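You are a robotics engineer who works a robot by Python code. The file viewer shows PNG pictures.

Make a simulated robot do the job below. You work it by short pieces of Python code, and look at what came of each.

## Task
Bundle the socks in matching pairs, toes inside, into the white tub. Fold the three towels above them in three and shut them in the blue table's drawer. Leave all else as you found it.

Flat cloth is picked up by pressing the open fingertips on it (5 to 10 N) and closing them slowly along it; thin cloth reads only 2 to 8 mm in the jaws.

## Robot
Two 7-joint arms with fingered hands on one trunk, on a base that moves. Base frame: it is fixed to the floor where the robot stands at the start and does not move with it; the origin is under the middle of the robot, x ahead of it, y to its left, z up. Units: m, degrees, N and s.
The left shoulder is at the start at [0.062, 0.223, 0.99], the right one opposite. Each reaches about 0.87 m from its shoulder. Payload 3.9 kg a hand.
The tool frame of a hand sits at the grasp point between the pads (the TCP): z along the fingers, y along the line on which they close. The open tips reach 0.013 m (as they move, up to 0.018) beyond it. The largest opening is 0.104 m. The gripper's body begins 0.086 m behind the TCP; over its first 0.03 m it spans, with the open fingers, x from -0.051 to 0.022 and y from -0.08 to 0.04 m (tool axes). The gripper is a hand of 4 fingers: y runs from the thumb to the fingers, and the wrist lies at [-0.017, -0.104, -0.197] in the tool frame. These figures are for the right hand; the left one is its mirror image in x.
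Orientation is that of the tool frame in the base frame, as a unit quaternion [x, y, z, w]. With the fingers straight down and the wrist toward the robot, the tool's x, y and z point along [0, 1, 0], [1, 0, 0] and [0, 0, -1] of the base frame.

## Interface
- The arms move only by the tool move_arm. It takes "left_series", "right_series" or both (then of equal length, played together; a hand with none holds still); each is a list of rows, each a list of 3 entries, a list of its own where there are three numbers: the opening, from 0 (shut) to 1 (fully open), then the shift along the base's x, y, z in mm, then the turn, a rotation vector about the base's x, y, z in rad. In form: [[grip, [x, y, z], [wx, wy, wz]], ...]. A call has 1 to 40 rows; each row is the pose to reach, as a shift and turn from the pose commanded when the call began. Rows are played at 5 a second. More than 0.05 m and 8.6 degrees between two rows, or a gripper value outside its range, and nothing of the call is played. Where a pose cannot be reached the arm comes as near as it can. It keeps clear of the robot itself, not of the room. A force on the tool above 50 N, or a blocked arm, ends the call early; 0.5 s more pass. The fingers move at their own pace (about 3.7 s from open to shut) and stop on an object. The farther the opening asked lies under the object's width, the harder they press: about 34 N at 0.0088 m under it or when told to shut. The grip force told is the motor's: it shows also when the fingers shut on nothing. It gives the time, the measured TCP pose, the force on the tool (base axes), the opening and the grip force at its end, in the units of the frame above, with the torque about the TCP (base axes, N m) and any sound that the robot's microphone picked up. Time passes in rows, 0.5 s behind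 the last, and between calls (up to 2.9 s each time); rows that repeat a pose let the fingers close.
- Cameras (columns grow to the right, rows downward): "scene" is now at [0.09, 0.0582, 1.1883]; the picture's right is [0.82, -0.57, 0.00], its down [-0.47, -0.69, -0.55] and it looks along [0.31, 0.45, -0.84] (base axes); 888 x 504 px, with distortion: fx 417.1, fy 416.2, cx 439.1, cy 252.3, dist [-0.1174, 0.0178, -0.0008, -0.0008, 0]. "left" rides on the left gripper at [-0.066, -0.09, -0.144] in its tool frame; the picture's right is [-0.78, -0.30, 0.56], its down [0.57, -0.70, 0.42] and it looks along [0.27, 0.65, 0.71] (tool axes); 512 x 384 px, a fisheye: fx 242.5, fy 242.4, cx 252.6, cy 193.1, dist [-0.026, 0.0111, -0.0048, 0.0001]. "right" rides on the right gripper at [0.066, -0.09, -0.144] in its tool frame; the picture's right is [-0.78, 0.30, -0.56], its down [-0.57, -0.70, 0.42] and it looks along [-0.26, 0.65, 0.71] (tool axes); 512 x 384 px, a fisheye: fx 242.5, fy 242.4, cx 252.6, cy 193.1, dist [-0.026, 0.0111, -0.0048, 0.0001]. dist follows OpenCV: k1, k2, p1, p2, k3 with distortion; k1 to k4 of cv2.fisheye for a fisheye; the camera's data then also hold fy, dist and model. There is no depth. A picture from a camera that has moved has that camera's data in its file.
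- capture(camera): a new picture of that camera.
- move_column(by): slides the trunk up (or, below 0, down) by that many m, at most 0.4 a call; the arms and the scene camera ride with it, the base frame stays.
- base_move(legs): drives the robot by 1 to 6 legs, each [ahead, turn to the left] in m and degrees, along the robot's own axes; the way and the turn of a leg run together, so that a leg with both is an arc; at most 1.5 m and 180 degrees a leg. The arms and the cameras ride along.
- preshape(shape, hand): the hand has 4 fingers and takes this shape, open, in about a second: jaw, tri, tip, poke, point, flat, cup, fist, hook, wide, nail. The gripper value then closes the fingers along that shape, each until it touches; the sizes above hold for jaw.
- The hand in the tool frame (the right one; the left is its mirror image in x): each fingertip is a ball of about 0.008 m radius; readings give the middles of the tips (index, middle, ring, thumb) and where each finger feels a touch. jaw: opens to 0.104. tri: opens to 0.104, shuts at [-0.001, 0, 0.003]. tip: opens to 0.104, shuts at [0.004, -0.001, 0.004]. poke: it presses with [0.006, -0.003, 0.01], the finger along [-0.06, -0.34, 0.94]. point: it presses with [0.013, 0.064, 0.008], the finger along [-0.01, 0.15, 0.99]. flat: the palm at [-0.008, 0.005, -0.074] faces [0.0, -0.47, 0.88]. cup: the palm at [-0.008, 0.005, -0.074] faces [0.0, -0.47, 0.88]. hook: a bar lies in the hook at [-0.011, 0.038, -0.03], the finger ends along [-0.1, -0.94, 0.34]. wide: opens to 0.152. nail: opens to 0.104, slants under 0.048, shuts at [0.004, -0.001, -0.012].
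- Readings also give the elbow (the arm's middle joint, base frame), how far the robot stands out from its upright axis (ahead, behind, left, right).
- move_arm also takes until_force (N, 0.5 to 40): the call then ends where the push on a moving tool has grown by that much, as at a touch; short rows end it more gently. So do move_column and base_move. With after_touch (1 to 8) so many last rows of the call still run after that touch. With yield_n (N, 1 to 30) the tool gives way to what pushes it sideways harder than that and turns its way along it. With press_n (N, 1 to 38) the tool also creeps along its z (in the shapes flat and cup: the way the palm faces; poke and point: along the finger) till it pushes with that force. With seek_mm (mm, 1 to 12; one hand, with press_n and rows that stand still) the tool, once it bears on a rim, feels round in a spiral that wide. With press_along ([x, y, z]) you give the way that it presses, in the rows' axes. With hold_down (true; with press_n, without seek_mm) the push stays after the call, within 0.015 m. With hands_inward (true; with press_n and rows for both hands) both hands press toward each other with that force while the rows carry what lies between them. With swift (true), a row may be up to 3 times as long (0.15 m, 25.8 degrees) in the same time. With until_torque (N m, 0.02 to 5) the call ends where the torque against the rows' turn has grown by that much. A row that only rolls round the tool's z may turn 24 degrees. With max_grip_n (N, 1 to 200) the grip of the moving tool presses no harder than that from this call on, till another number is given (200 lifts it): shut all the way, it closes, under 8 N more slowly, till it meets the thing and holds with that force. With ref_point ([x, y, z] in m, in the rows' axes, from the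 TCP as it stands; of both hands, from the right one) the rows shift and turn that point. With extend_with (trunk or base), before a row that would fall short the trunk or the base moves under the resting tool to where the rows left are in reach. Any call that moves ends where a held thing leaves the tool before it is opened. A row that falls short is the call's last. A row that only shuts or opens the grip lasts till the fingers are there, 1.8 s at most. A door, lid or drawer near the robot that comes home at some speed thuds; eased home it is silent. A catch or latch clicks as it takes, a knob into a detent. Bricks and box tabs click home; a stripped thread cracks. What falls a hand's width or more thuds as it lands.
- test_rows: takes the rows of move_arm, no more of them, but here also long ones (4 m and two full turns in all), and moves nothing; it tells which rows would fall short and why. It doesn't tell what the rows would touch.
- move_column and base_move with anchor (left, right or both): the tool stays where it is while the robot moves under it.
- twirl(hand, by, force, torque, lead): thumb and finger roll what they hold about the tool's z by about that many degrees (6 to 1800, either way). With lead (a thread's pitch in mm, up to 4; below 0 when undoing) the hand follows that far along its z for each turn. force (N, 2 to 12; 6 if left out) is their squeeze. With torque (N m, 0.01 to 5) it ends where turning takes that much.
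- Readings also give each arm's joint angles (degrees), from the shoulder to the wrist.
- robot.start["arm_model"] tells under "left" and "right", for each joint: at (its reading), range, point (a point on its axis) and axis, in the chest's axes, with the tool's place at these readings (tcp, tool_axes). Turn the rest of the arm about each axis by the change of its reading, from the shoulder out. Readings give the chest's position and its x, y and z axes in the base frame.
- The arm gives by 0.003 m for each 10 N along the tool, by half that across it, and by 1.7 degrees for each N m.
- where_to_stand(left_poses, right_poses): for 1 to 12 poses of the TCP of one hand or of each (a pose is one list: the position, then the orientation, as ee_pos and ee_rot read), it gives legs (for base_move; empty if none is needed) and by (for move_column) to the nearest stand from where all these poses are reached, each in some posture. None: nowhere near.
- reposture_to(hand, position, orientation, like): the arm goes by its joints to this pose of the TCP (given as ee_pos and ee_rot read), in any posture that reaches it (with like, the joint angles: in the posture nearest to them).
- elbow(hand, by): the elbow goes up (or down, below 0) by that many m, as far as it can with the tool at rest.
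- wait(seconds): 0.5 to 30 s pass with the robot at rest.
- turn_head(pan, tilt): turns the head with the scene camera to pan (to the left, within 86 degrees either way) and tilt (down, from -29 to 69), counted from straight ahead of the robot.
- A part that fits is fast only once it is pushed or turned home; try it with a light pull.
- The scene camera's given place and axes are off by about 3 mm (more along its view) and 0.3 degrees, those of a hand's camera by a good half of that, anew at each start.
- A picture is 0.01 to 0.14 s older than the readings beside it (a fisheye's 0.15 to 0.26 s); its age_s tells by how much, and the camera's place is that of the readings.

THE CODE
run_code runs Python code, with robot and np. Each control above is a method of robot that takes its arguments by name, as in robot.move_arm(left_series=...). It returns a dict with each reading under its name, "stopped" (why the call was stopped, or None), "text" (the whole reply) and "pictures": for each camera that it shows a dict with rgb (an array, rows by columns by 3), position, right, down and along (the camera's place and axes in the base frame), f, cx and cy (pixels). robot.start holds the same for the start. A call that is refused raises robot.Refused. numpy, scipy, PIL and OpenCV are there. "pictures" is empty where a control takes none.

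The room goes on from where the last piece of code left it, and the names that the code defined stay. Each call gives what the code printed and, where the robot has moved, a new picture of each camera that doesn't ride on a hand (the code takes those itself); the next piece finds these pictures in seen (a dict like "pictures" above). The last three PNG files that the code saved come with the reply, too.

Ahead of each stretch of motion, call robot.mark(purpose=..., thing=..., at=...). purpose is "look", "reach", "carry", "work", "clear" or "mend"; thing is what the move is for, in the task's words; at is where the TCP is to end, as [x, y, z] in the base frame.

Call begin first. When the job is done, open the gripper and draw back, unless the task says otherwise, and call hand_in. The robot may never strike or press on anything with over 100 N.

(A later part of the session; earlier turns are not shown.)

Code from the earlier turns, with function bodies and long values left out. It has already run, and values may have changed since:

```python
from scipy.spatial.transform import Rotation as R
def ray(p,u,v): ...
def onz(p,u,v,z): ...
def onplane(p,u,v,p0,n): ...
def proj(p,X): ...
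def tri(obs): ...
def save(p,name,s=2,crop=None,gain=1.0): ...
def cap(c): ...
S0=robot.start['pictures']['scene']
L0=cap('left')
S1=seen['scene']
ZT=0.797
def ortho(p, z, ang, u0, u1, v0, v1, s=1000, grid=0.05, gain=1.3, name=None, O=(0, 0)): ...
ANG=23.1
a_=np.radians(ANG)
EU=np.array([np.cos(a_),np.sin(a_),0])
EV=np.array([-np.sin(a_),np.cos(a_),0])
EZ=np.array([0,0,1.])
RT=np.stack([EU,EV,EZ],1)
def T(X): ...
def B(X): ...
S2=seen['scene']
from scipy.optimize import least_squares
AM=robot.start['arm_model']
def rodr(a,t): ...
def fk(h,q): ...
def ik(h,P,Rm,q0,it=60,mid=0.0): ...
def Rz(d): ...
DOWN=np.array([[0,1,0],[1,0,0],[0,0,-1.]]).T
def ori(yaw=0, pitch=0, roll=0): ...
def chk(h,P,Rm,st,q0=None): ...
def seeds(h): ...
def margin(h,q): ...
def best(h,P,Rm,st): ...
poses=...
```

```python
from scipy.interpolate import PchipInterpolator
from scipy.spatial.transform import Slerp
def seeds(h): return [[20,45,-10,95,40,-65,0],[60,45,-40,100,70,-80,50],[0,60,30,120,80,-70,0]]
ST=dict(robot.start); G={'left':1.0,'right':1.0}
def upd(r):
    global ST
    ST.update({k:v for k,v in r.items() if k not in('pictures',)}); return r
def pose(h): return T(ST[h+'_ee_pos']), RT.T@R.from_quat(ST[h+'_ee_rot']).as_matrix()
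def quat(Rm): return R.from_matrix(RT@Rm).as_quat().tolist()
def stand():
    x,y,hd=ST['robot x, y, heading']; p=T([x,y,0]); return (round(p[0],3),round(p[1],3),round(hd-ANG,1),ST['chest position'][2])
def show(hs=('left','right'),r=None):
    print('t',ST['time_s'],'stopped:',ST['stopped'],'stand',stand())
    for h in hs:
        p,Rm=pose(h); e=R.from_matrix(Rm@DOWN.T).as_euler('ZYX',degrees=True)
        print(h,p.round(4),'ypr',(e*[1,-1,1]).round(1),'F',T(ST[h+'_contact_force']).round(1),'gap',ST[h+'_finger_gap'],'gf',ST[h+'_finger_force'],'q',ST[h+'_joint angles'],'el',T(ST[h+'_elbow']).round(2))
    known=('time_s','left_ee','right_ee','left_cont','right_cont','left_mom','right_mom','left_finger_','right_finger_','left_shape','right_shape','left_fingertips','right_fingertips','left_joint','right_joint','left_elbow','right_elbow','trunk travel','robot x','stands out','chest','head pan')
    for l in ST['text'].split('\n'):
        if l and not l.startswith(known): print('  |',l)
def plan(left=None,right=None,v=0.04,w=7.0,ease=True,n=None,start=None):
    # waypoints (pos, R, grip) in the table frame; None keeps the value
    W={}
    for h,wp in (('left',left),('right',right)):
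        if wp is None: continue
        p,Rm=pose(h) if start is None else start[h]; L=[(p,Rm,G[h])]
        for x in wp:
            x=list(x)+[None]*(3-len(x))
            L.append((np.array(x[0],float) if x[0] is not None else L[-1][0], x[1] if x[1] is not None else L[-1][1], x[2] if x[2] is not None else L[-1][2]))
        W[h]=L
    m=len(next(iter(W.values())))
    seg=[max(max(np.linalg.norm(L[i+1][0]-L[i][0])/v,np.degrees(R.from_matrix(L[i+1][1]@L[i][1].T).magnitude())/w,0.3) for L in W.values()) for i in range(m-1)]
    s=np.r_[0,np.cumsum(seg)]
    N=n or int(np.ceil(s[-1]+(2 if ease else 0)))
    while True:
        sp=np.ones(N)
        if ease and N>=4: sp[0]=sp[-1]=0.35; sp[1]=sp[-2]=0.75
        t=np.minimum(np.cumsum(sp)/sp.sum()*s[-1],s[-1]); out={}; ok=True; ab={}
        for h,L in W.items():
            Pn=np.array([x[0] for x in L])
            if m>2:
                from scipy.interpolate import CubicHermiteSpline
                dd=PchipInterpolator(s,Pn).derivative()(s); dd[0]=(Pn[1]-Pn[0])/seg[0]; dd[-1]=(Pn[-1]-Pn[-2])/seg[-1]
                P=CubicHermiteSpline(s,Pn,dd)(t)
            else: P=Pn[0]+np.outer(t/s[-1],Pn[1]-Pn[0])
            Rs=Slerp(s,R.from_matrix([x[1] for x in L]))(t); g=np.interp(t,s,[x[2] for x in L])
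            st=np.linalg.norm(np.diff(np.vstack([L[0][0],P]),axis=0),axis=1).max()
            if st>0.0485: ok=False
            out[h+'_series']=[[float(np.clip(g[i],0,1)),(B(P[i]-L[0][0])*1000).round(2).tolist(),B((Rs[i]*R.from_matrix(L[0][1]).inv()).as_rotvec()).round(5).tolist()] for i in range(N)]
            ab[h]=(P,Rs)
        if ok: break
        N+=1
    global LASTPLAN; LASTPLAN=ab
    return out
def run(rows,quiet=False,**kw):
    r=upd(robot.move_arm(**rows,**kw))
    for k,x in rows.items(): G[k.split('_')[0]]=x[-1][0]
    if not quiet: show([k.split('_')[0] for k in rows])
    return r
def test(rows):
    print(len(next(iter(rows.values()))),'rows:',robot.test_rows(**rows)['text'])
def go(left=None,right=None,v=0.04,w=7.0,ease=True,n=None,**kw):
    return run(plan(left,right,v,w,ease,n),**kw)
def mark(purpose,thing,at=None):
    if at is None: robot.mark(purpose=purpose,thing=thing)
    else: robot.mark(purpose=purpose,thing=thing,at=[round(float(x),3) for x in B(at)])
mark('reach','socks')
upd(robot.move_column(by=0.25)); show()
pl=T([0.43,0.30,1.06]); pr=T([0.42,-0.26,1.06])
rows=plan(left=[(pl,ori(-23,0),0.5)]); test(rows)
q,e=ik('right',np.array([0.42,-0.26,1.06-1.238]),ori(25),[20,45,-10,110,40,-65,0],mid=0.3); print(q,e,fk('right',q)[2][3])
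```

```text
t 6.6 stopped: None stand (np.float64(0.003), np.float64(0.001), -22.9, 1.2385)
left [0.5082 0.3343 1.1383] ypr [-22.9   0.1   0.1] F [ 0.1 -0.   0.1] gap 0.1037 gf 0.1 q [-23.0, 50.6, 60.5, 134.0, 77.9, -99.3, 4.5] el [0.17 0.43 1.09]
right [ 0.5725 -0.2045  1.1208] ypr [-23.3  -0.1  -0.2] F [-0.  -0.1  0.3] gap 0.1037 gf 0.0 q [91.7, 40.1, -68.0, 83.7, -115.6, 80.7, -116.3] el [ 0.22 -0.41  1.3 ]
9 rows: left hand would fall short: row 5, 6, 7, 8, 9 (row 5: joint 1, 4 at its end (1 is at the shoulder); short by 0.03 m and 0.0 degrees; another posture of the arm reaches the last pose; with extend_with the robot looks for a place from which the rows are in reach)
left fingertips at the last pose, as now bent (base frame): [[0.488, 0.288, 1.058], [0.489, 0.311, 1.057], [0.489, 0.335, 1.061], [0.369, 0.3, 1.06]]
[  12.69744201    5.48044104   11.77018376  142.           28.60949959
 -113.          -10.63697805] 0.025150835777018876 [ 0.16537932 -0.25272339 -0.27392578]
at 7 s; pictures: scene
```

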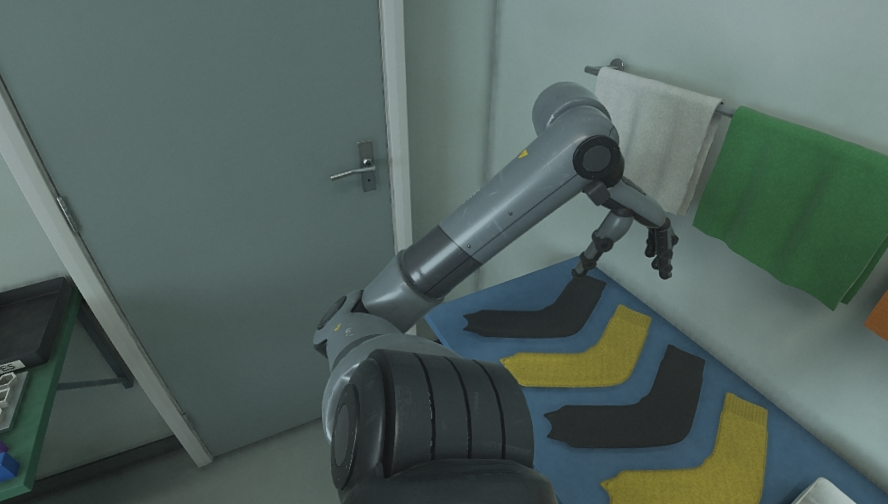

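```python
S3=seen['scene']
def triT(obs):
    X,e=tri(obs); return T(X).round(3),e
print('green tbl',[T(onz(S3,*uv,0.8)).round(2).tolist() for uv in [(80,293),(33,490)]])
print('door handle',triT([(S2,316,78),(S3,331,178)]))
print('rail left end',triT([(S1,186,121),(S3,586,69)]))
print('white top R',triT([(S1,317,107),(S3,721,101)]))
print('green top L',triT([(S1,331,105),(S3,739,107)]))
print('green bot L',triT([(S1,334,230),(S3,693,225),(S2,742,85)]))
print('green bot R',triT([(S1,474,242),(S3,835,310)]))
print('white bot R front',triT([(S1,318,229),(S2,730,81),(S3,681,215)]))
for h,P,o in [('left',(0.50,0.24,0.97),ori(-5)),('right',(0.48,-0.22,0.97),ori(25))]:
    q,e=ik(h,np.array(P)-[0,0,1.238],o,[15,45,-10,115,40,-75,0],mid=0.3); print(q.round(),e,fk(h,q)[2][3])
test(plan(left=[(T([0.50,0.24,0.97]),ori(-28,0),0.5)]))
save(S3,'s3',2,gain=1.3)
```

```text
green tbl [[-0.41, 1.17, 0.8], [-0.4, 0.6, 0.8]]
door handle (array([0.286, 1.055, 1.016]), [0.0006, 0.0006])
rail left end (array([0.781, 0.731, 1.299]), [0.0003, 0.0003])
white top R (array([0.789, 0.429, 1.31 ]), [0.001, 0.001])
green top L (array([0.778, 0.393, 1.312]), [0.0002, 0.0002])
green bot L (array([0.776, 0.398, 1.095]), [0.0012, 0.0011, 0.0009])
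green bot R (array([0.774, 0.143, 1.093]), [0.0005, 0.0005])
white bot R front (array([0.783, 0.429, 1.096]), [0.0066, 0.0066, 0.0025])
[  3.  47. -15. 133.  28. -82.  36.] 0.00013228457169554592 [ 0.11544305  0.4266157  -0.20239833]
[  1.  51. -12. 136.  42. -76.  19.] 0.00015043462813646004 [ 0.10406867 -0.44254345 -0.18760567]
11 rows: every row is in reach
left fingertips at the last pose, as now bent (base frame): [[0.557, 0.223, 0.968], [0.56, 0.246, 0.967], [0.562, 0.269, 0.971], [0.44, 0.245, 0.97]]
at 7 s; pictures: scene, s3.png
```

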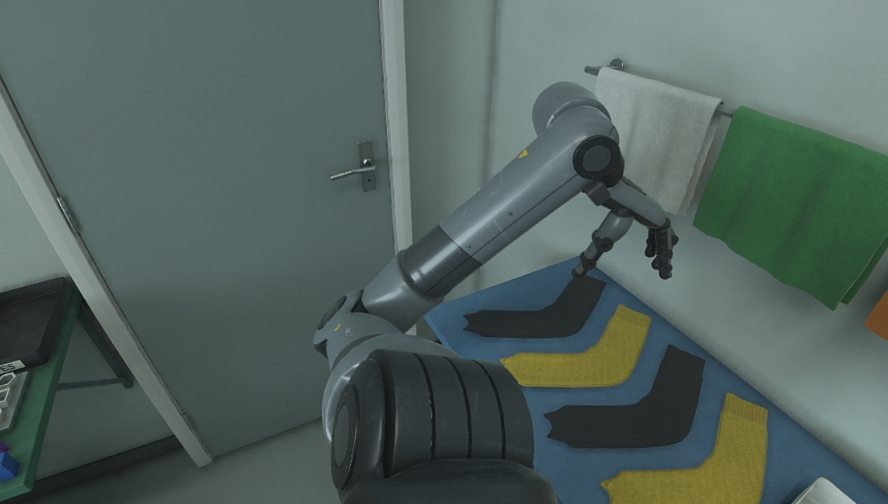

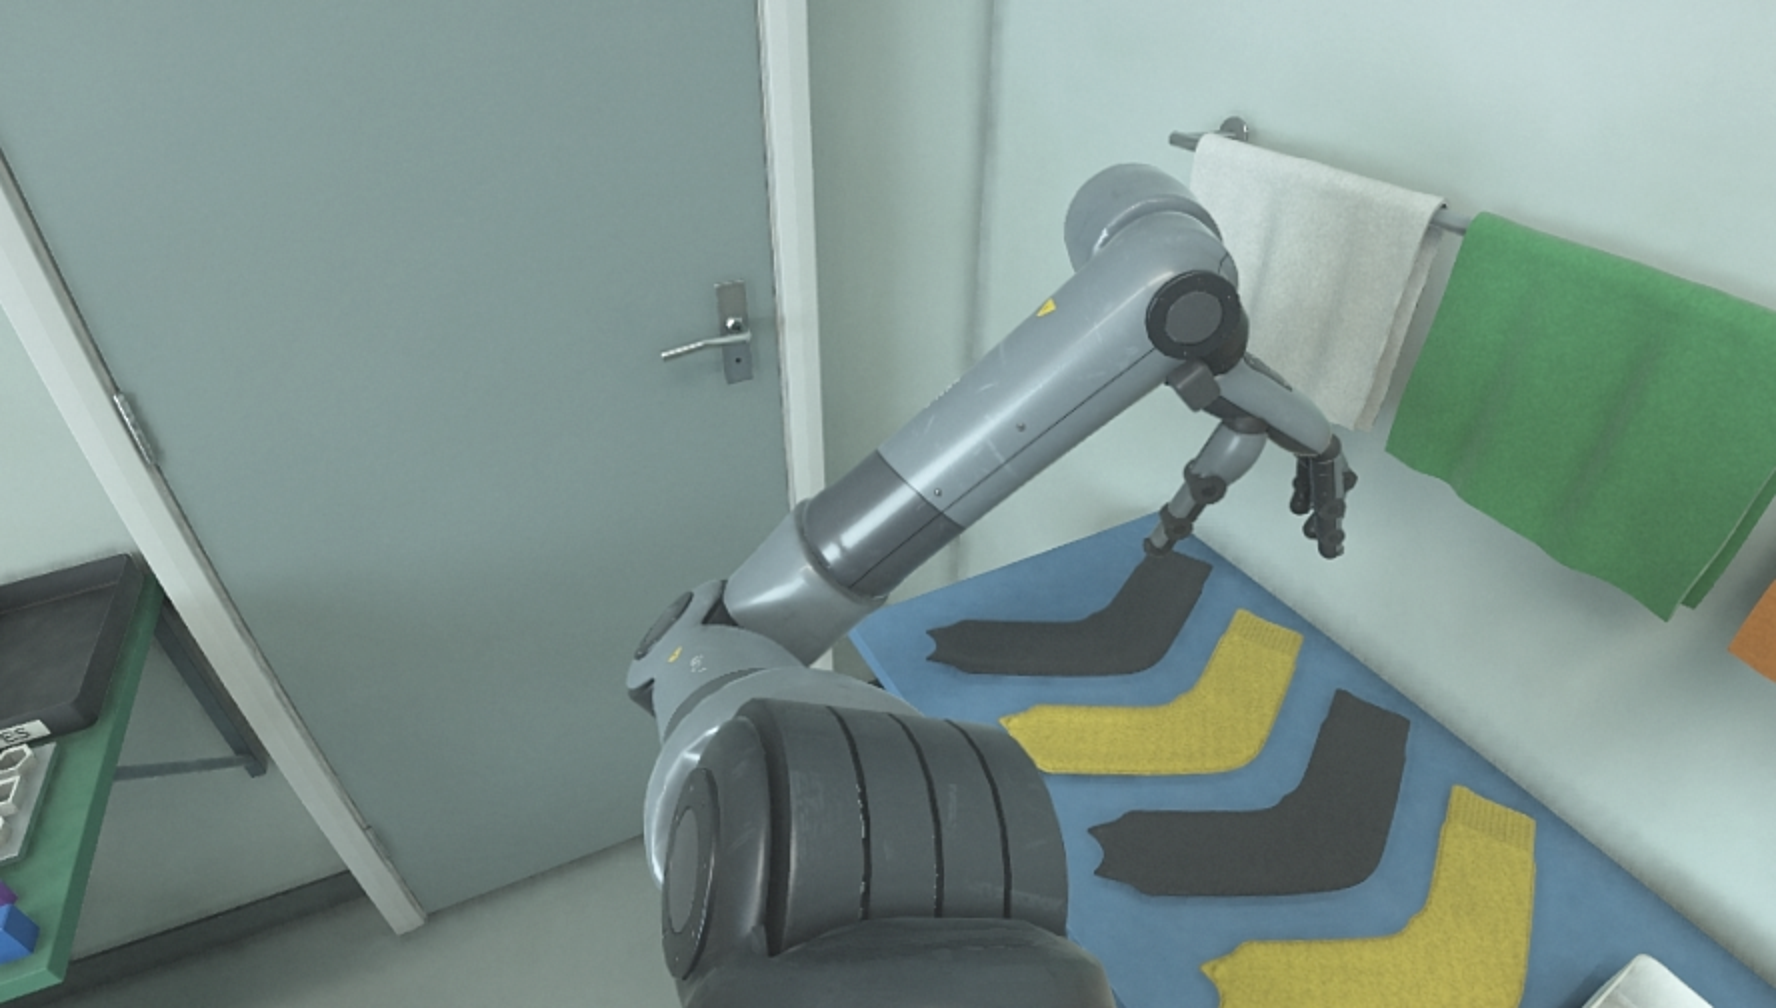

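```python
mark('reach','socks',T([0.48,-0.22,0.97]))
upd(robot.reposture_to(hand='right',position=[0.48,-0.22,0.97],orientation=quat(ori(25-ANG)),like=[1,51,-12,136,42,-76,19])); show()
mark('reach','socks',T([0.50,0.24,0.97]))
go(left=[(T([0.50,0.24,0.97]),ori(-28,0),0.5)])
print(ST['stands out'])
```

```text
t 11.1 stopped: None stand (np.float64(0.003), np.float64(0.001), -22.9, 1.2383)
left [0.5076 0.3346 1.1392] ypr [-22.9   0.2   0.1] F [ 0.1 -0.   0. ] gap 0.1037 gf 0.0 q [-23.0, 50.7, 60.7, 134.0, 78.1, -99.4, 4.5] el [0.17 0.43 1.09]
right [ 0.3554 -0.3905  0.9695] ypr [1.9 0.2 0.1] F [-0.1 -0.6  0. ] gap 0.104 gf 0.0 q [0.8, 51.6, -12.4, 136.0, 42.7, -74.5, 19.1] el [-0.08 -0.45  1.05]
t 13.8 stopped: None stand (np.float64(0.003), np.float64(0.001), -22.9, 1.2384)
left [0.5543 0.0241 0.9701] ypr [-28.   -0.    0.3] F [ 0.2 -0.1  0. ] gap 0.0499 gf 0.1 q [5.9, 59.6, -20.6, 134.3, 32.5, -75.3, 45.7] el [0.29 0.38 1.09]
  | left joints allow a turn about the tool's z of: [230.0, -50.0]
[0.57, 0.24, 0.54, 0.52]
at 14 s; pictures: scene
```

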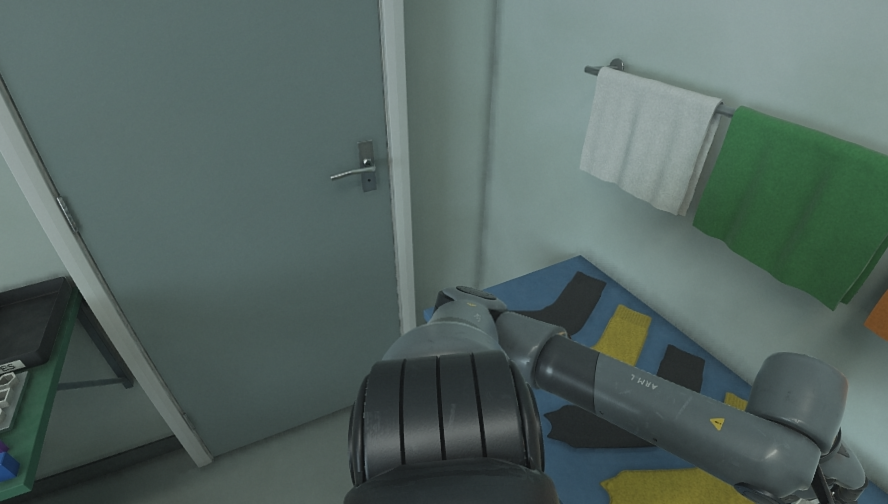

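```python
def sim_legs(legs,st):
    u,v,h=st[:3]
    for d,a in legs:
        for k in range(50):
            h+=a/100; u+=d/50*np.cos(np.radians(h)); v+=d/50*np.sin(np.radians(h)); h+=a/100
    return np.array([u,v,h])
def legs_to(goal,arc=0.07):
    st=stand(); d=np.array(goal[:2])-st[:2]; hd=np.degrees(np.arctan2(d[1],d[0]))
    f=lambda x:(sim_legs([[arc,x[0]],[x[1],0],[arc,goal[2]-st[2]-x[0]]],st)-goal)[:2]
    x=least_squares(f,[hd-st[2],np.linalg.norm(d)-arc]).x
    return [[arc,round(x[0],1)],[round(x[1],3),0],[arc,round(goal[2]-st[2]-x[0],1)]]
legs=legs_to([0.08,0.37,-17],0.05); print(legs)
mark('reach','socks')
upd(robot.base_move(legs=legs)); show()
mark('look','socks')
upd(robot.turn_head(pan=17,tilt=50))
S4=cap('scene'); ortho(S4,ZT,ANG,0.3,0.95,-0.3,0.8,1200,name='o')
```

```text
[[0.05, np.float64(111.8)], [np.float64(0.321), 0], [0.05, np.float64(-105.9)]]
t 24.9 stopped: None stand (np.float64(0.078), np.float64(0.367), -17.4, 1.2385)
left [0.6261 0.4461 0.9705] ypr [-22.6  -0.1   0.2] F [ 0.2 -0.1  0. ] gap 0.0525 gf 0.1 q [5.6, 59.7, -20.2, 134.4, 33.0, -75.1, 45.3] el [0.33 0.78 1.09]
right [0.4696 0.0131 0.9701] ypr [7.4 0.1 0.2] F [-0.3 -0.1  0.1] gap 0.104 gf 0.2 q [1.0, 51.7, -12.4, 136.0, 42.9, -74.8, 19.3] el [ 0.04 -0.09  1.06]
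at 27 s; pictures: scene, o.png
```

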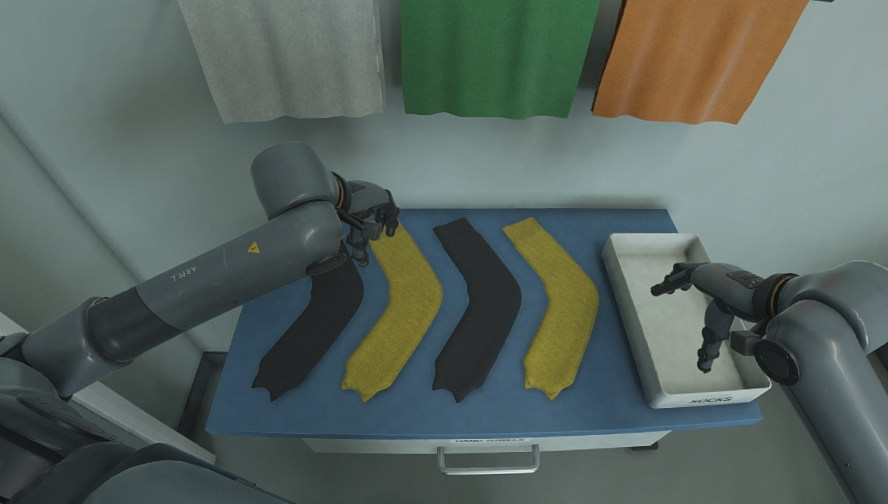

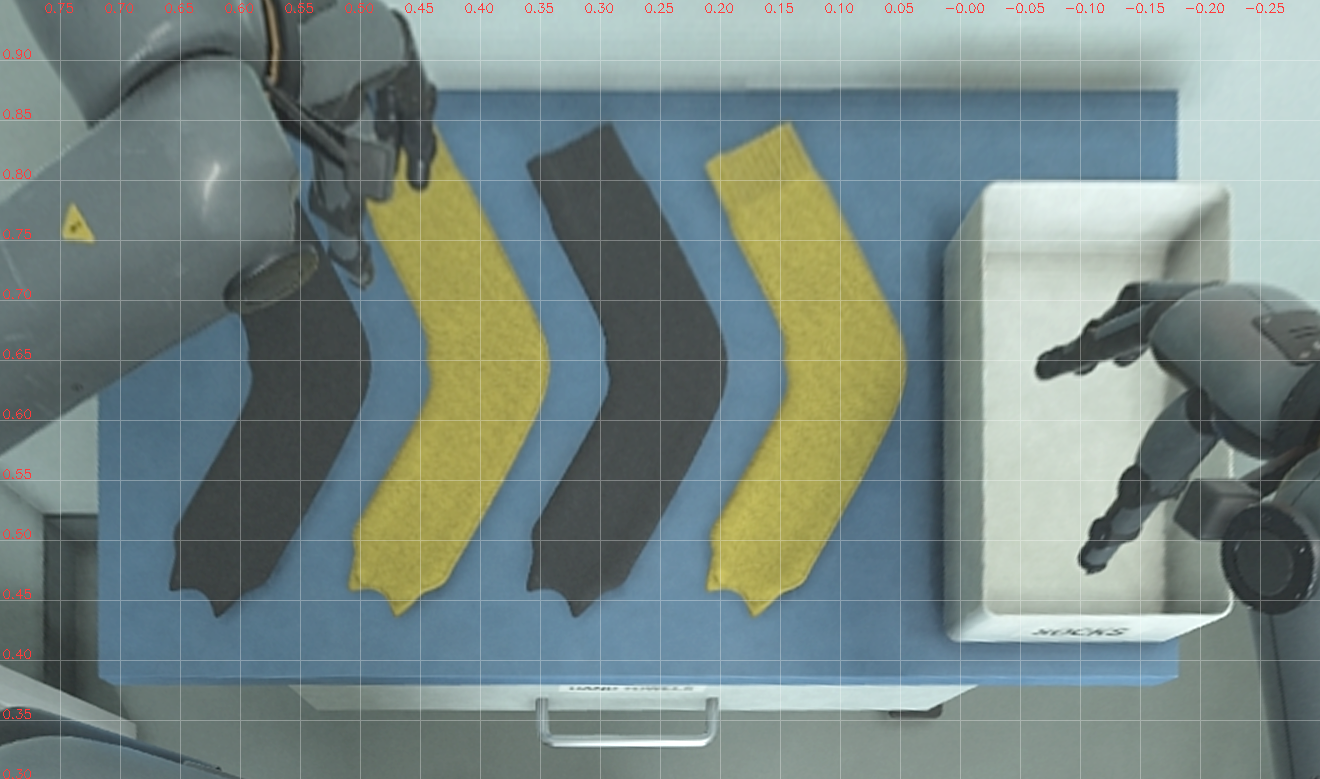

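```python
def tst(**k):
    try:
        rows=plan(v=0.045,w=8,**k); t=robot.test_rows(**rows)['text']; print(len(next(iter(rows.values()))),[l for l in t.split('\n') if 'fingertips at' not in l])
    except Exception as e: print('ERR',e)
for yl,rl in [(-25,0),(-45,0),(-63,0),(-63,10),(-63,-10)]:
    o=ori(yl,0,rl); print(yl,rl,o[:,2].round(2),best('left',(0.795,0.16,0.805),o,stand()))
    tst(left=[((0.795,0.16,0.87),o),((0.795,0.16,0.805),o),((0.79,0.3,0.95),o),((0.795,0.46,0.805),o)])
for yr in (30,45,63):
    o=ori(yr); print(yr,best('right',(0.49,0.46,0.805),o,stand()))
    tst(right=[((0.49,0.16,0.87),o),((0.49,0.16,0.805),o),((0.5,0.3,0.95),o),((0.49,0.46,0.805),o)])
```

```text
-25 0 [ 0.  0. -1.] (np.float64(18.9), array([ 62.,   8., -70.,  34.,  39., -39.,  49.]), array([0.46, 0.44, 1.11]))
26 ['every row is in reach']
-45 0 [ 0.  0. -1.] (np.float64(15.7), array([ 64.,   8., -67.,  31.,  61., -34.,  10.]), array([0.46, 0.44, 1.12]))
26 ['every row is in reach']
-63 0 [ 0.  0. -1.] (np.float64(-17.2), array([ 69.,   3., -64.,  16.,  92., -38., -34.]), array([0.46, 0.41, 1.14]))
26 ['left hand would fall short: row 12, 13, 14 (row 12: the arm is stretched; short by 0.008 m and 0.0 degrees; another posture of the arm reaches the last pose; with extend_with the robot looks for a place from which the rows are in reach)']
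-63 10 [ 0.15  0.08 -0.98] (np.float64(16.8), array([ 64.,   9., -67.,  32.,  66., -33., -13.]), array([0.46, 0.44, 1.12]))
26 ['every row is in reach']
-63 -10 [-0.15 -0.08 -0.98] (np.float64(-31.4), array([ 67.,   6., -54.,  19.,  92., -44., -37.]), array([0.47, 0.43, 1.14]))
26 ['left hand would fall short: row 11, 12, 13, 14, 15 (row 11: the arm is stretched; short by 0.011 m and 3.0 degrees; another posture of the arm reaches the last pose; with extend_with the robot looks for a place from which the rows are in reach)']
30 (np.float64(33.0), array([ 42.,  10., -87.,  96.,  10., -62.,  59.]), array([0.27, 0.07, 1.03]))
21 ['every row is in reach']
45 (np.float64(36.0), array([ 43.,  13., -85.,  97.,  19., -55.,  40.]), array([0.28, 0.06, 1.03]))
22 ['every row is in reach']
63 (np.float64(37.0), array([ 45.,  14., -82.,  96.,  37., -49.,  15.]), array([0.29, 0.06, 1.04]))
25 ['every row is in reach']
at 27 s; pictures: scene
```

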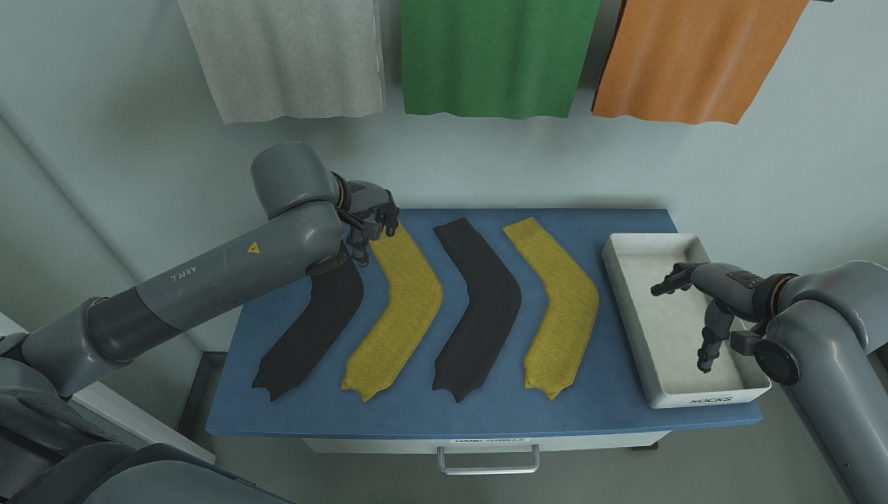

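```python
def show(hs=('left','right'),r=None):
    print('t',ST['time_s'],'stopped:',ST['stopped'],'stand',np.array(stand()).round(3).tolist())
    for h in hs:
        p,Rm=pose(h); e=R.from_matrix(Rm@DOWN.T).as_euler('ZYX',degrees=True)
        print(h,p.round(4),'ypr',(e*[1,-1,1]).round(1),'F',T(ST[h+'_contact_force']).round(1),'gap',ST[h+'_finger_gap'],'gf',ST[h+'_finger_force'],'q',np.round(ST[h+'_joint angles']).astype(int).tolist(),'el',T(ST[h+'_elbow']).round(2))
        print('   tips',ST[h+'_fingertips'])
    known=('time_s','left_ee','right_ee','left_cont','right_cont','left_mom','right_mom','left_finger_','right_finger_','left_shape','right_shape','left_fingertips','right_fingertips','left_joint','right_joint','left_elbow','right_elbow','trunk travel','robot x','stands out','chest','head pan','left joints allow','right joints allow')
    for l in ST['text'].split('\n'):
        if l and not l.startswith(known): print('  |',l)
def hands(s=1.6,gain=1.4,hs=('left','right'),name='h'):
    ps=[cap(h) for h in hs]
    save(np.hstack([p['rgb'] for p in ps]),name,s,gain=gain); return ps
oL=ori(-55,0,6); oR=ori(55)
mark('reach','yellow sock',(0.797,0.160,0.83))
go(left=[((0.77,0.20,0.88),oL,0.43),((0.797,0.160,0.832),oL,0.43)],right=[((0.483,0.14,0.90),ori(45),0.5),((0.483,0.165,0.832),oR,0.43)])
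HL,HR=hands()
```

```text
t 29.5 stopped: None stand [0.078, 0.367, -17.4, 1.238]
left [0.7968 0.1596 0.8323] ypr [-54.8  -0.3   6.1] F [0.4 0.1 0.5] gap 0.045 gf 0.1 q [60, 10, -53, 38, 50, -41, -2] el [0.46 0.45 1.11]
   tips [[-0.0085, 0.0303, 0.0041], [0.0101, 0.0298, 0.0037], [0.0317, 0.0314, -0.0007], [-0.0004, -0.031, 0.0034]]
right [0.4828 0.1647 0.832 ] ypr [54.9 -0.1  0.2] F [ 0.  -0.2  0. ] gap 0.0442 gf 0.1 q [14, 43, -41, 119, 55, -61, -22] el [ 0.11 -0.07  1.03]
   tips [[0.0089, 0.03, 0.0043], [-0.0117, 0.0295, 0.0038], [-0.0318, 0.0316, -0.0002], [0.0, -0.0305, 0.0031]]
at 29 s; pictures: scene, h.png
```

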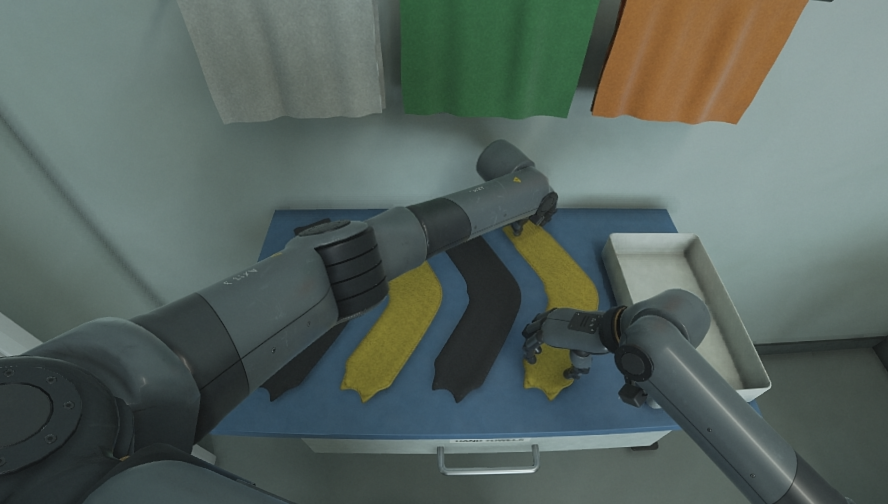

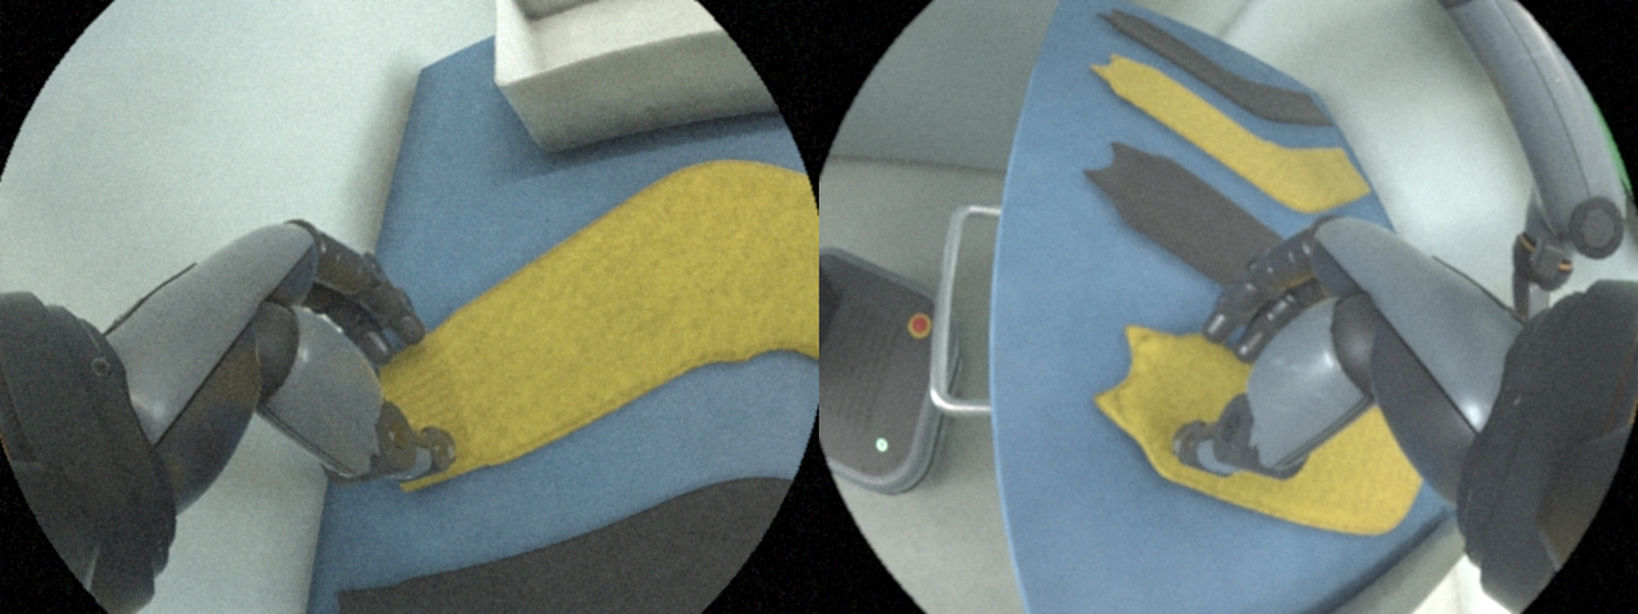

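```python
def still(hs,gs):
    return {h+'_series':[[float(g if g is not None else G[h]),[0,0,0],[0,0,0]] for g in gs] for h in hs}
def press(hs,dz=10,n=6,F=6):
    rows={h+'_series':[[G[h],[0,0,-min(dz,dz*(i+1)/2)],[0,0,0]] for i in range(n)] for h in hs}
    return run(rows,press_n=F,press_along=[0,0,-1])
def shut(hs,F=6,n=9,hold=3,**kw):
    rows={h+'_series':[[float(g),[0,0,0],[0,0,0]] for g in list(np.linspace(G[h],0,n+1)[1:])+[0]*hold] for h in hs}
    return run(rows,press_n=F,press_along=[0,0,-1],**kw)
BOTH=('left','right')
mark('work','yellow sock',(0.797,0.160,0.812))
press(BOTH,10,7)
if min(T(ST[h+'_contact_force'])[2] for h in BOTH)>3:
    shut(BOTH)
HL,HR=hands()
```

```text
t 31.4 stopped: None stand [0.078, 0.367, -17.4, 1.238]
left [0.7975 0.159  0.8162] ypr [-54.8   0.3   6.1] F [-1.2  0.6  6.4] gap 0.045 gf 0.1 q [62, 6, -54, 29, 54, -37, -6] el [0.46 0.43 1.12]
   tips [[-0.0098, 0.0287, 0.0038], [0.0101, 0.0298, 0.0037], [0.0317, 0.0314, -0.0007], [-0.0004, -0.031, 0.0034]]
right [0.4829 0.1654 0.8113] ypr [54.8 -0.2 -0.1] F [-0.7 -1.   5.8] gap 0.045 gf 0.0 q [14, 42, -43, 116, 54, -59, -23] el [ 0.11 -0.06  1.02]
   tips [[0.0088, 0.0312, 0.0045], [-0.0117, 0.0295, 0.0038], [-0.0318, 0.0316, -0.0002], [-0.0006, -0.0321, 0.003]]
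  | left_mean force: [-0.37, 0.13, 4.29]
  | right_mean force: [0.06, -0.48, 2.98]
t 36.7 stopped: None stand [0.078, 0.367, -17.4, 1.238]
left [0.7973 0.1589 0.8157] ypr [-54.8   0.2   6. ] F [-0.6  0.1  6.3] gap 0.0042 gf 34.4 q [62, 5, -54, 29, 54, -37, -6] el [0.46 0.43 1.12]
   tips [[-0.0075, 0.0098, 0.0027], [0.0113, 0.0086, 0.0036], [0.0299, 0.0062, 0.0003], [0.0015, -0.0022, 0.0]]
right [0.4828 0.166  0.8106] ypr [55.   0.2  0. ] F [ 0.3 -0.2  6.6] gap 0.0034 gf 34.0 q [14, 42, -43, 116, 54, -59, -24] el [ 0.11 -0.06  1.02]
   tips [[0.0082, 0.0095, 0.0033], [-0.0108, 0.0107, 0.0033], [-0.0296, 0.0063, 0.0003], [-0.0008, -0.0014, -0.0002]]
  | left_mean force: [0.15, -0.02, 5.88]
  | right_mean force: [0.29, -0.06, 5.82]
at 37 s; pictures: scene, h.png
```

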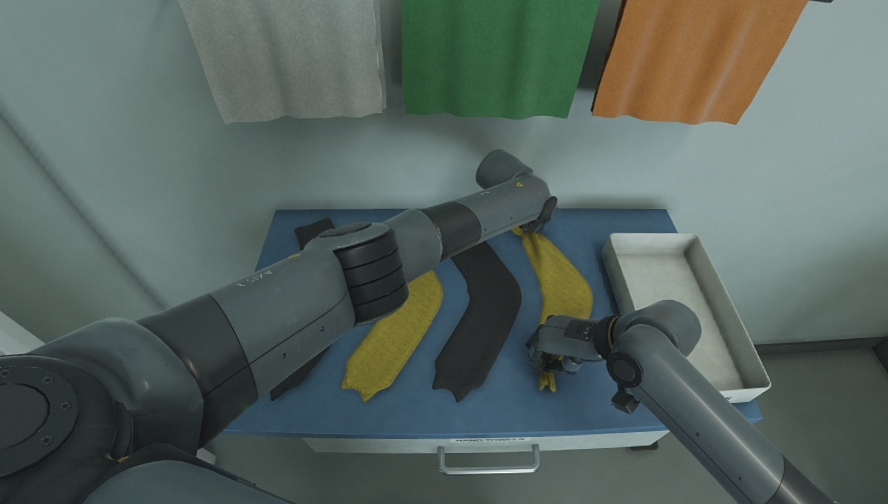

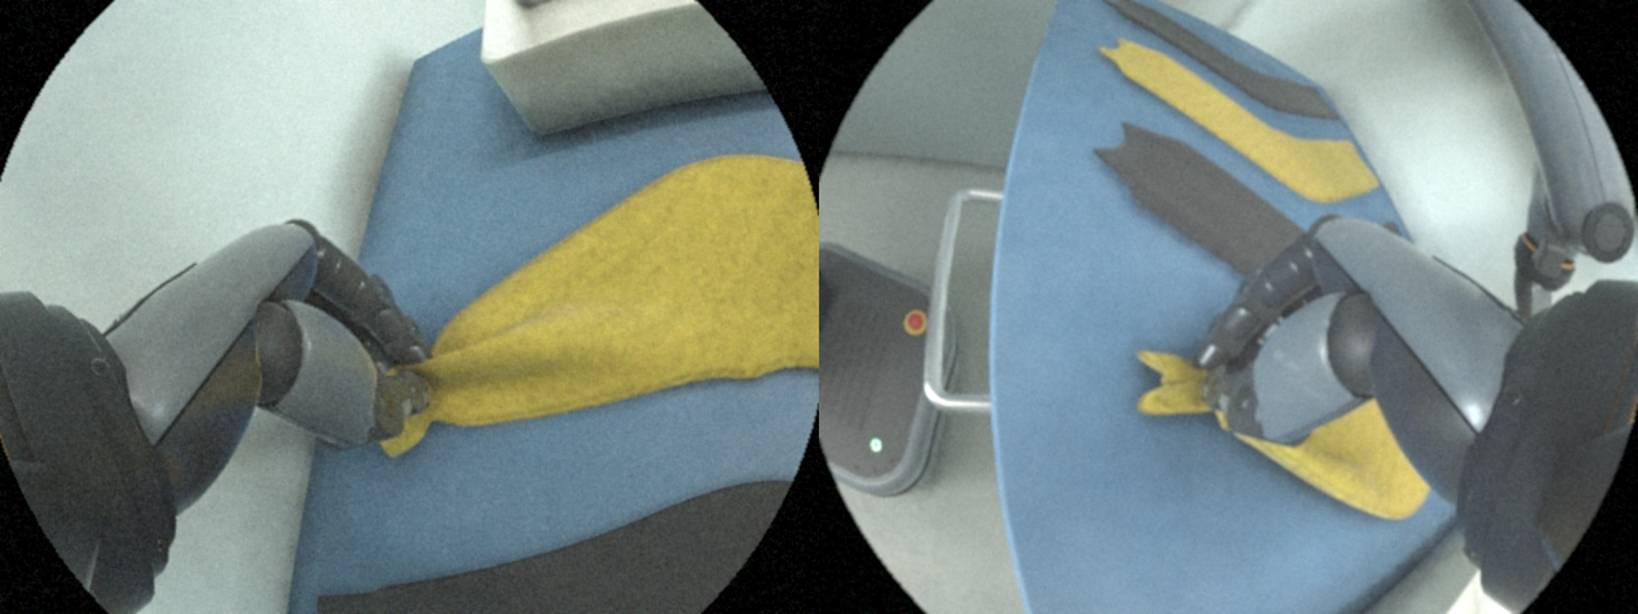

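```python
mark('carry','yellow sock',(0.797,0.46,0.82))
go(left=[((0.794,0.165,0.89),),((0.785,0.24,0.945),),((0.785,0.35,0.945),)],right=[((0.483,0.17,0.885),),((0.476,0.245,0.94),),((0.476,0.355,0.94),)],v=0.025)
HL,HR=hands()
```

```text
t 39.9 stopped: None stand [0.078, 0.367, -17.4, 1.238]
left [0.7851 0.3512 0.9409] ypr [-54.8  -0.1   6.1] F [-0.  -0.1  0. ] gap 0.0036 gf 34.1 q [40, 46, -37, 90, 54, -60, -1] el [0.45 0.66 1.1 ]
   tips [[-0.0075, 0.0098, 0.0027], [0.0113, 0.0086, 0.0036], [0.0297, 0.005, -0.0001], [0.0015, -0.0022, 0.0]]
right [0.4765 0.354  0.9363] ypr [54.7 -0.1  0.1] F [ 0.1 -0.   0.3] gap 0.001 gf 34.4 q [31, 24, -57, 125, 37, -77, 9] el [0.22 0.01 1.01]
   tips [[0.0082, 0.0095, 0.0033], [-0.0111, 0.0113, 0.0039], [-0.0302, 0.0039, 0.0006], [-0.0011, -0.0015, -0.0003]]
at 40 s; pictures: scene, h.png
```

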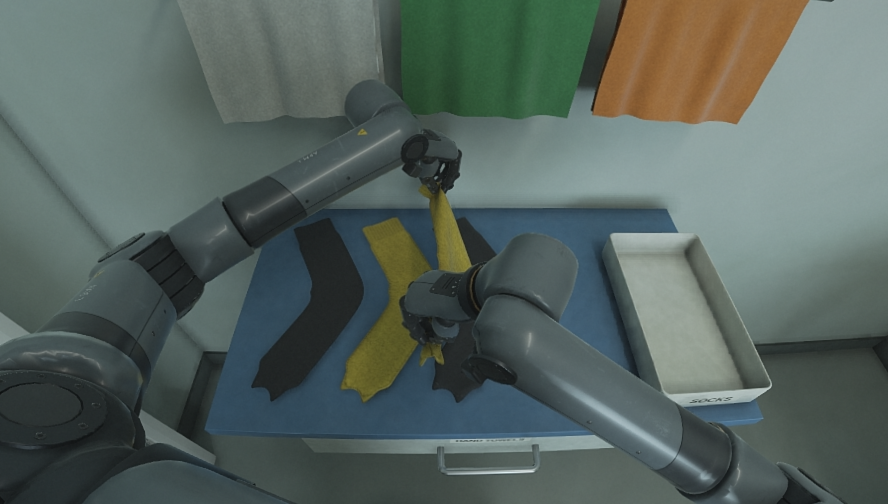

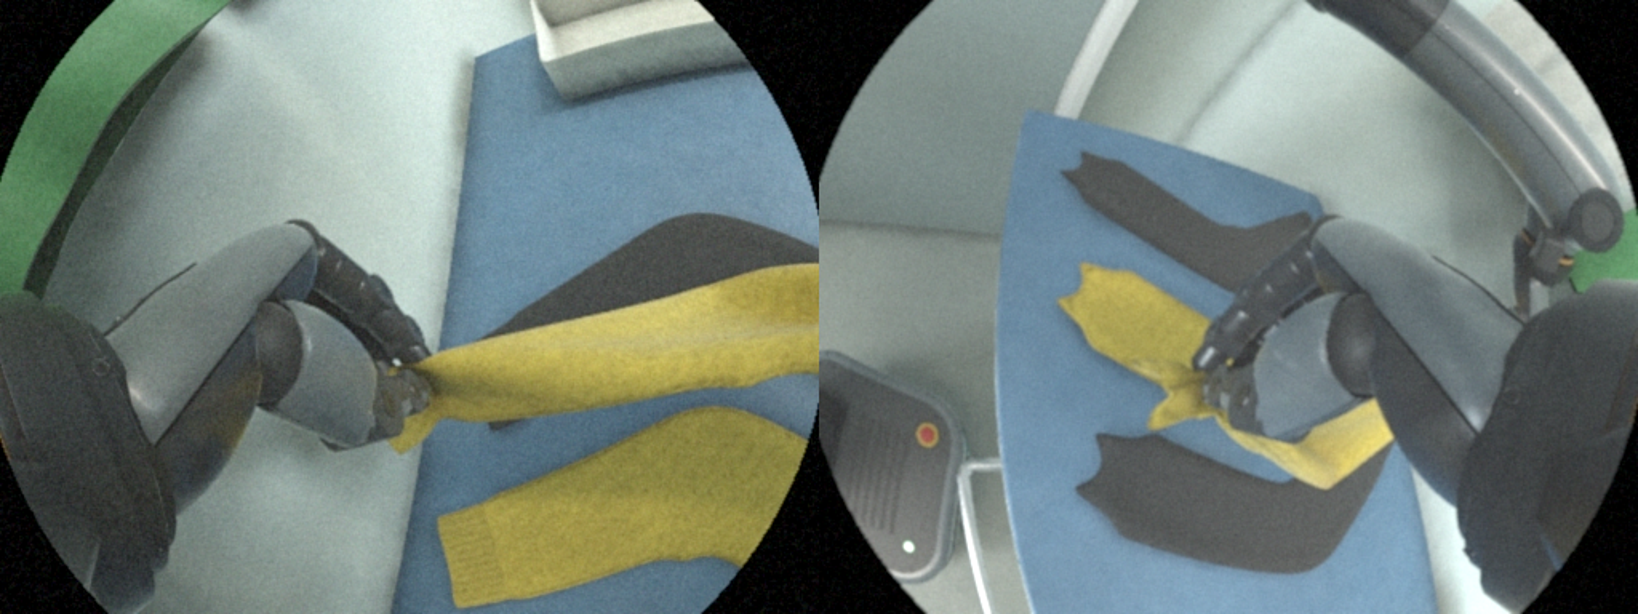

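```python
def onu(p,x,y,u): return T(onplane(p,x,y,B([u,0,0]),EU)).round(3)
def onzT(p,x,y,z=ZT): return T(onz(p,x,y,z)).round(3)
print(onu(HR,317.5,305,0.645), onu(HR,317.5,305,0.62), onu(HL,500,166,0.645))
go(left=[((0.788,0.385,0.905),),((0.792,0.43,0.865),),((0.795,0.462,0.824),)],right=[((0.48,0.39,0.90),),((0.482,0.435,0.86),),((0.483,0.467,0.819),)],v=0.02)
HL,HR=hands()
```

```text
[0.645 0.27  0.833] [0.62  0.275 0.855] [0.645 0.35  1.019]
t 42.9 stopped: None stand [0.078, 0.367, -17.4, 1.238]
left [0.7942 0.4621 0.8241] ypr [-54.8  -0.1   6.1] F [-0.4 -0.1  0.4] gap 0.0036 gf 33.9 q [30, 49, -36, 80, 62, -47, -19] el [0.42 0.7  1.08]
   tips [[-0.0075, 0.0098, 0.0027], [0.0113, 0.0086, 0.0036], [0.0297, 0.005, -0.0001], [0.0015, -0.0022, 0.0]]
right [0.4832 0.4675 0.8195] ypr [54.8 -0.   0.2] F [ 0.1 -0.5  0.2] gap 0.0008 gf 34.6 q [30, 7, -72, 98, 23, -61, 13] el [0.23 0.09 0.99]
   tips [[0.0067, 0.0094, 0.0041], [-0.0111, 0.0113, 0.0039], [-0.0302, 0.0039, 0.0006], [-0.0011, -0.0015, -0.0003]]
at 43 s; pictures: scene, h.png
```

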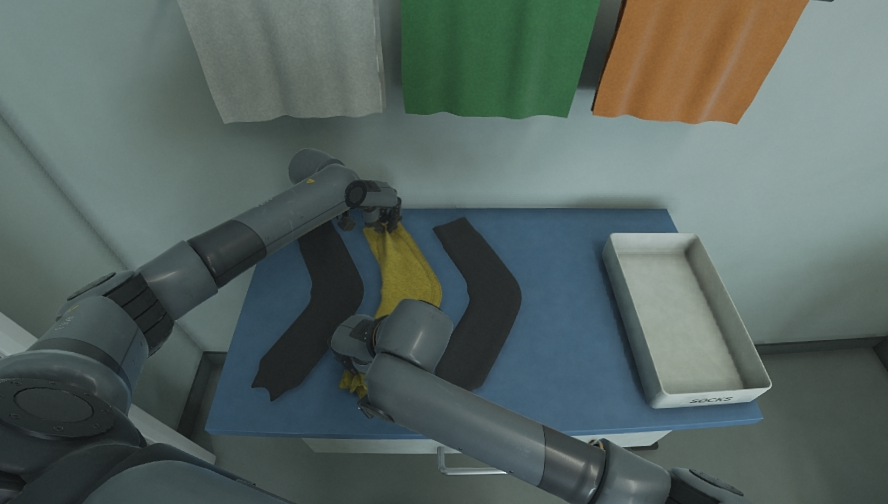

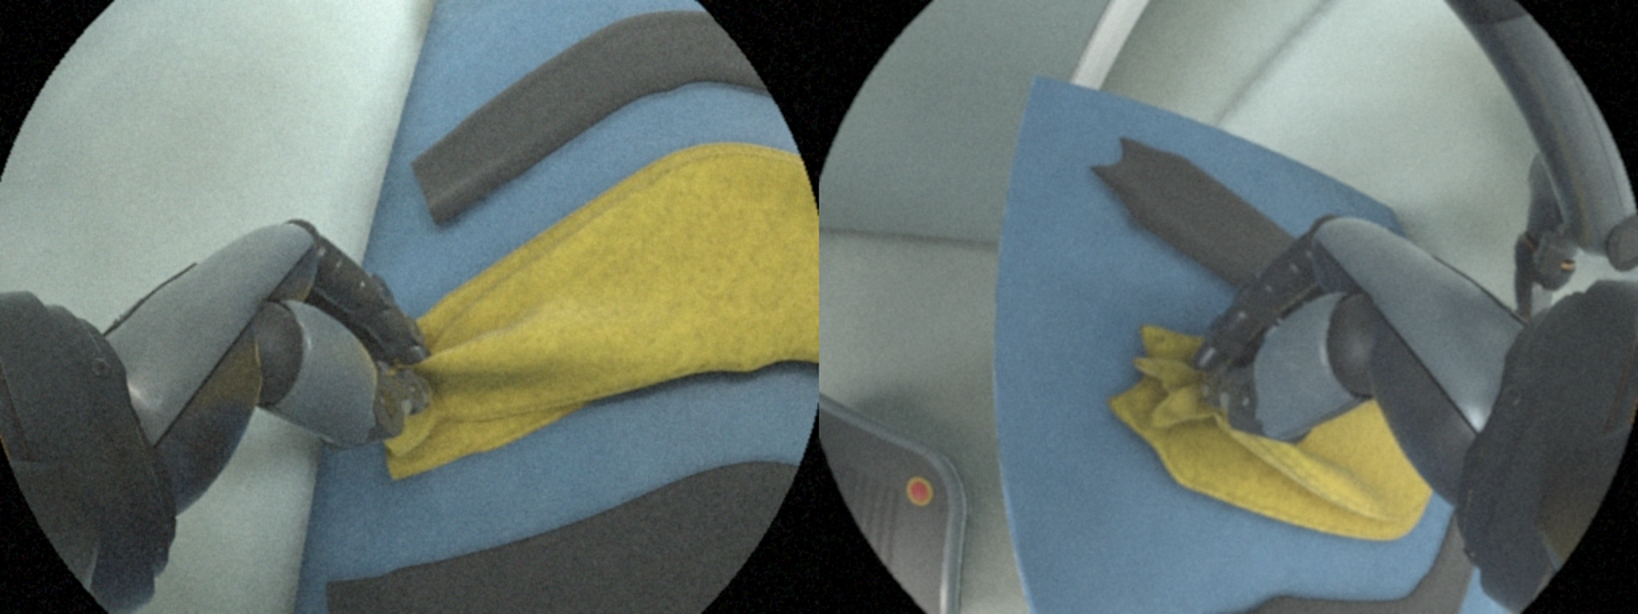

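```python
mark('clear','yellow sock',(0.74,0.60,0.92))
rows={h+'_series':[[g,(B([0,-2,-4])).tolist(),[0,0,0]] for g in [0,0.08,0.16,0.24,0.32,0.40,0.45,0.45]] for h in BOTH}
run(rows,quiet=True)
go(left=[((0.79,0.465,0.87),),((0.76,0.62,0.93),ori(-40))],right=[((0.483,0.46,0.865),),((0.47,0.27,0.92),ori(20))])
S=cap('scene'); ortho(S,ZT+0.005,ANG,0.38,0.9,0.15,0.72,2000,name='o'); HL,HR=hands()
```

```text
t 49.3 stopped: None stand [0.078, 0.367, -17.4, 1.238]
left [0.76   0.6195 0.9298] ypr [-40.3   0.3  -0.2] F [ 0.2 -0.2  0. ] gap 0.0458 gf 0.1 q [11, 72, -14, 96, 80, -52, -12] el [0.35 0.8  1.15]
   tips [[-0.0102, 0.0316, 0.0038], [0.0113, 0.031, 0.0042], [0.0317, 0.0308, -0.0003], [0.0002, -0.032, 0.0034]]
right [0.4697 0.2692 0.9202] ypr [20.1 -0.1 -0. ] F [-0.2 -0.   0.1] gap 0.0455 gf 0.0 q [16, 29, -55, 132, 11, -82, 33] el [ 0.14 -0.    0.99]
   tips [[0.0101, 0.0314, 0.0032], [-0.0113, 0.0304, 0.0048], [-0.0324, 0.0312, 0.0008], [-0.0001, -0.0321, 0.0034]]
at 49 s; pictures: scene, o.png, h.png
```

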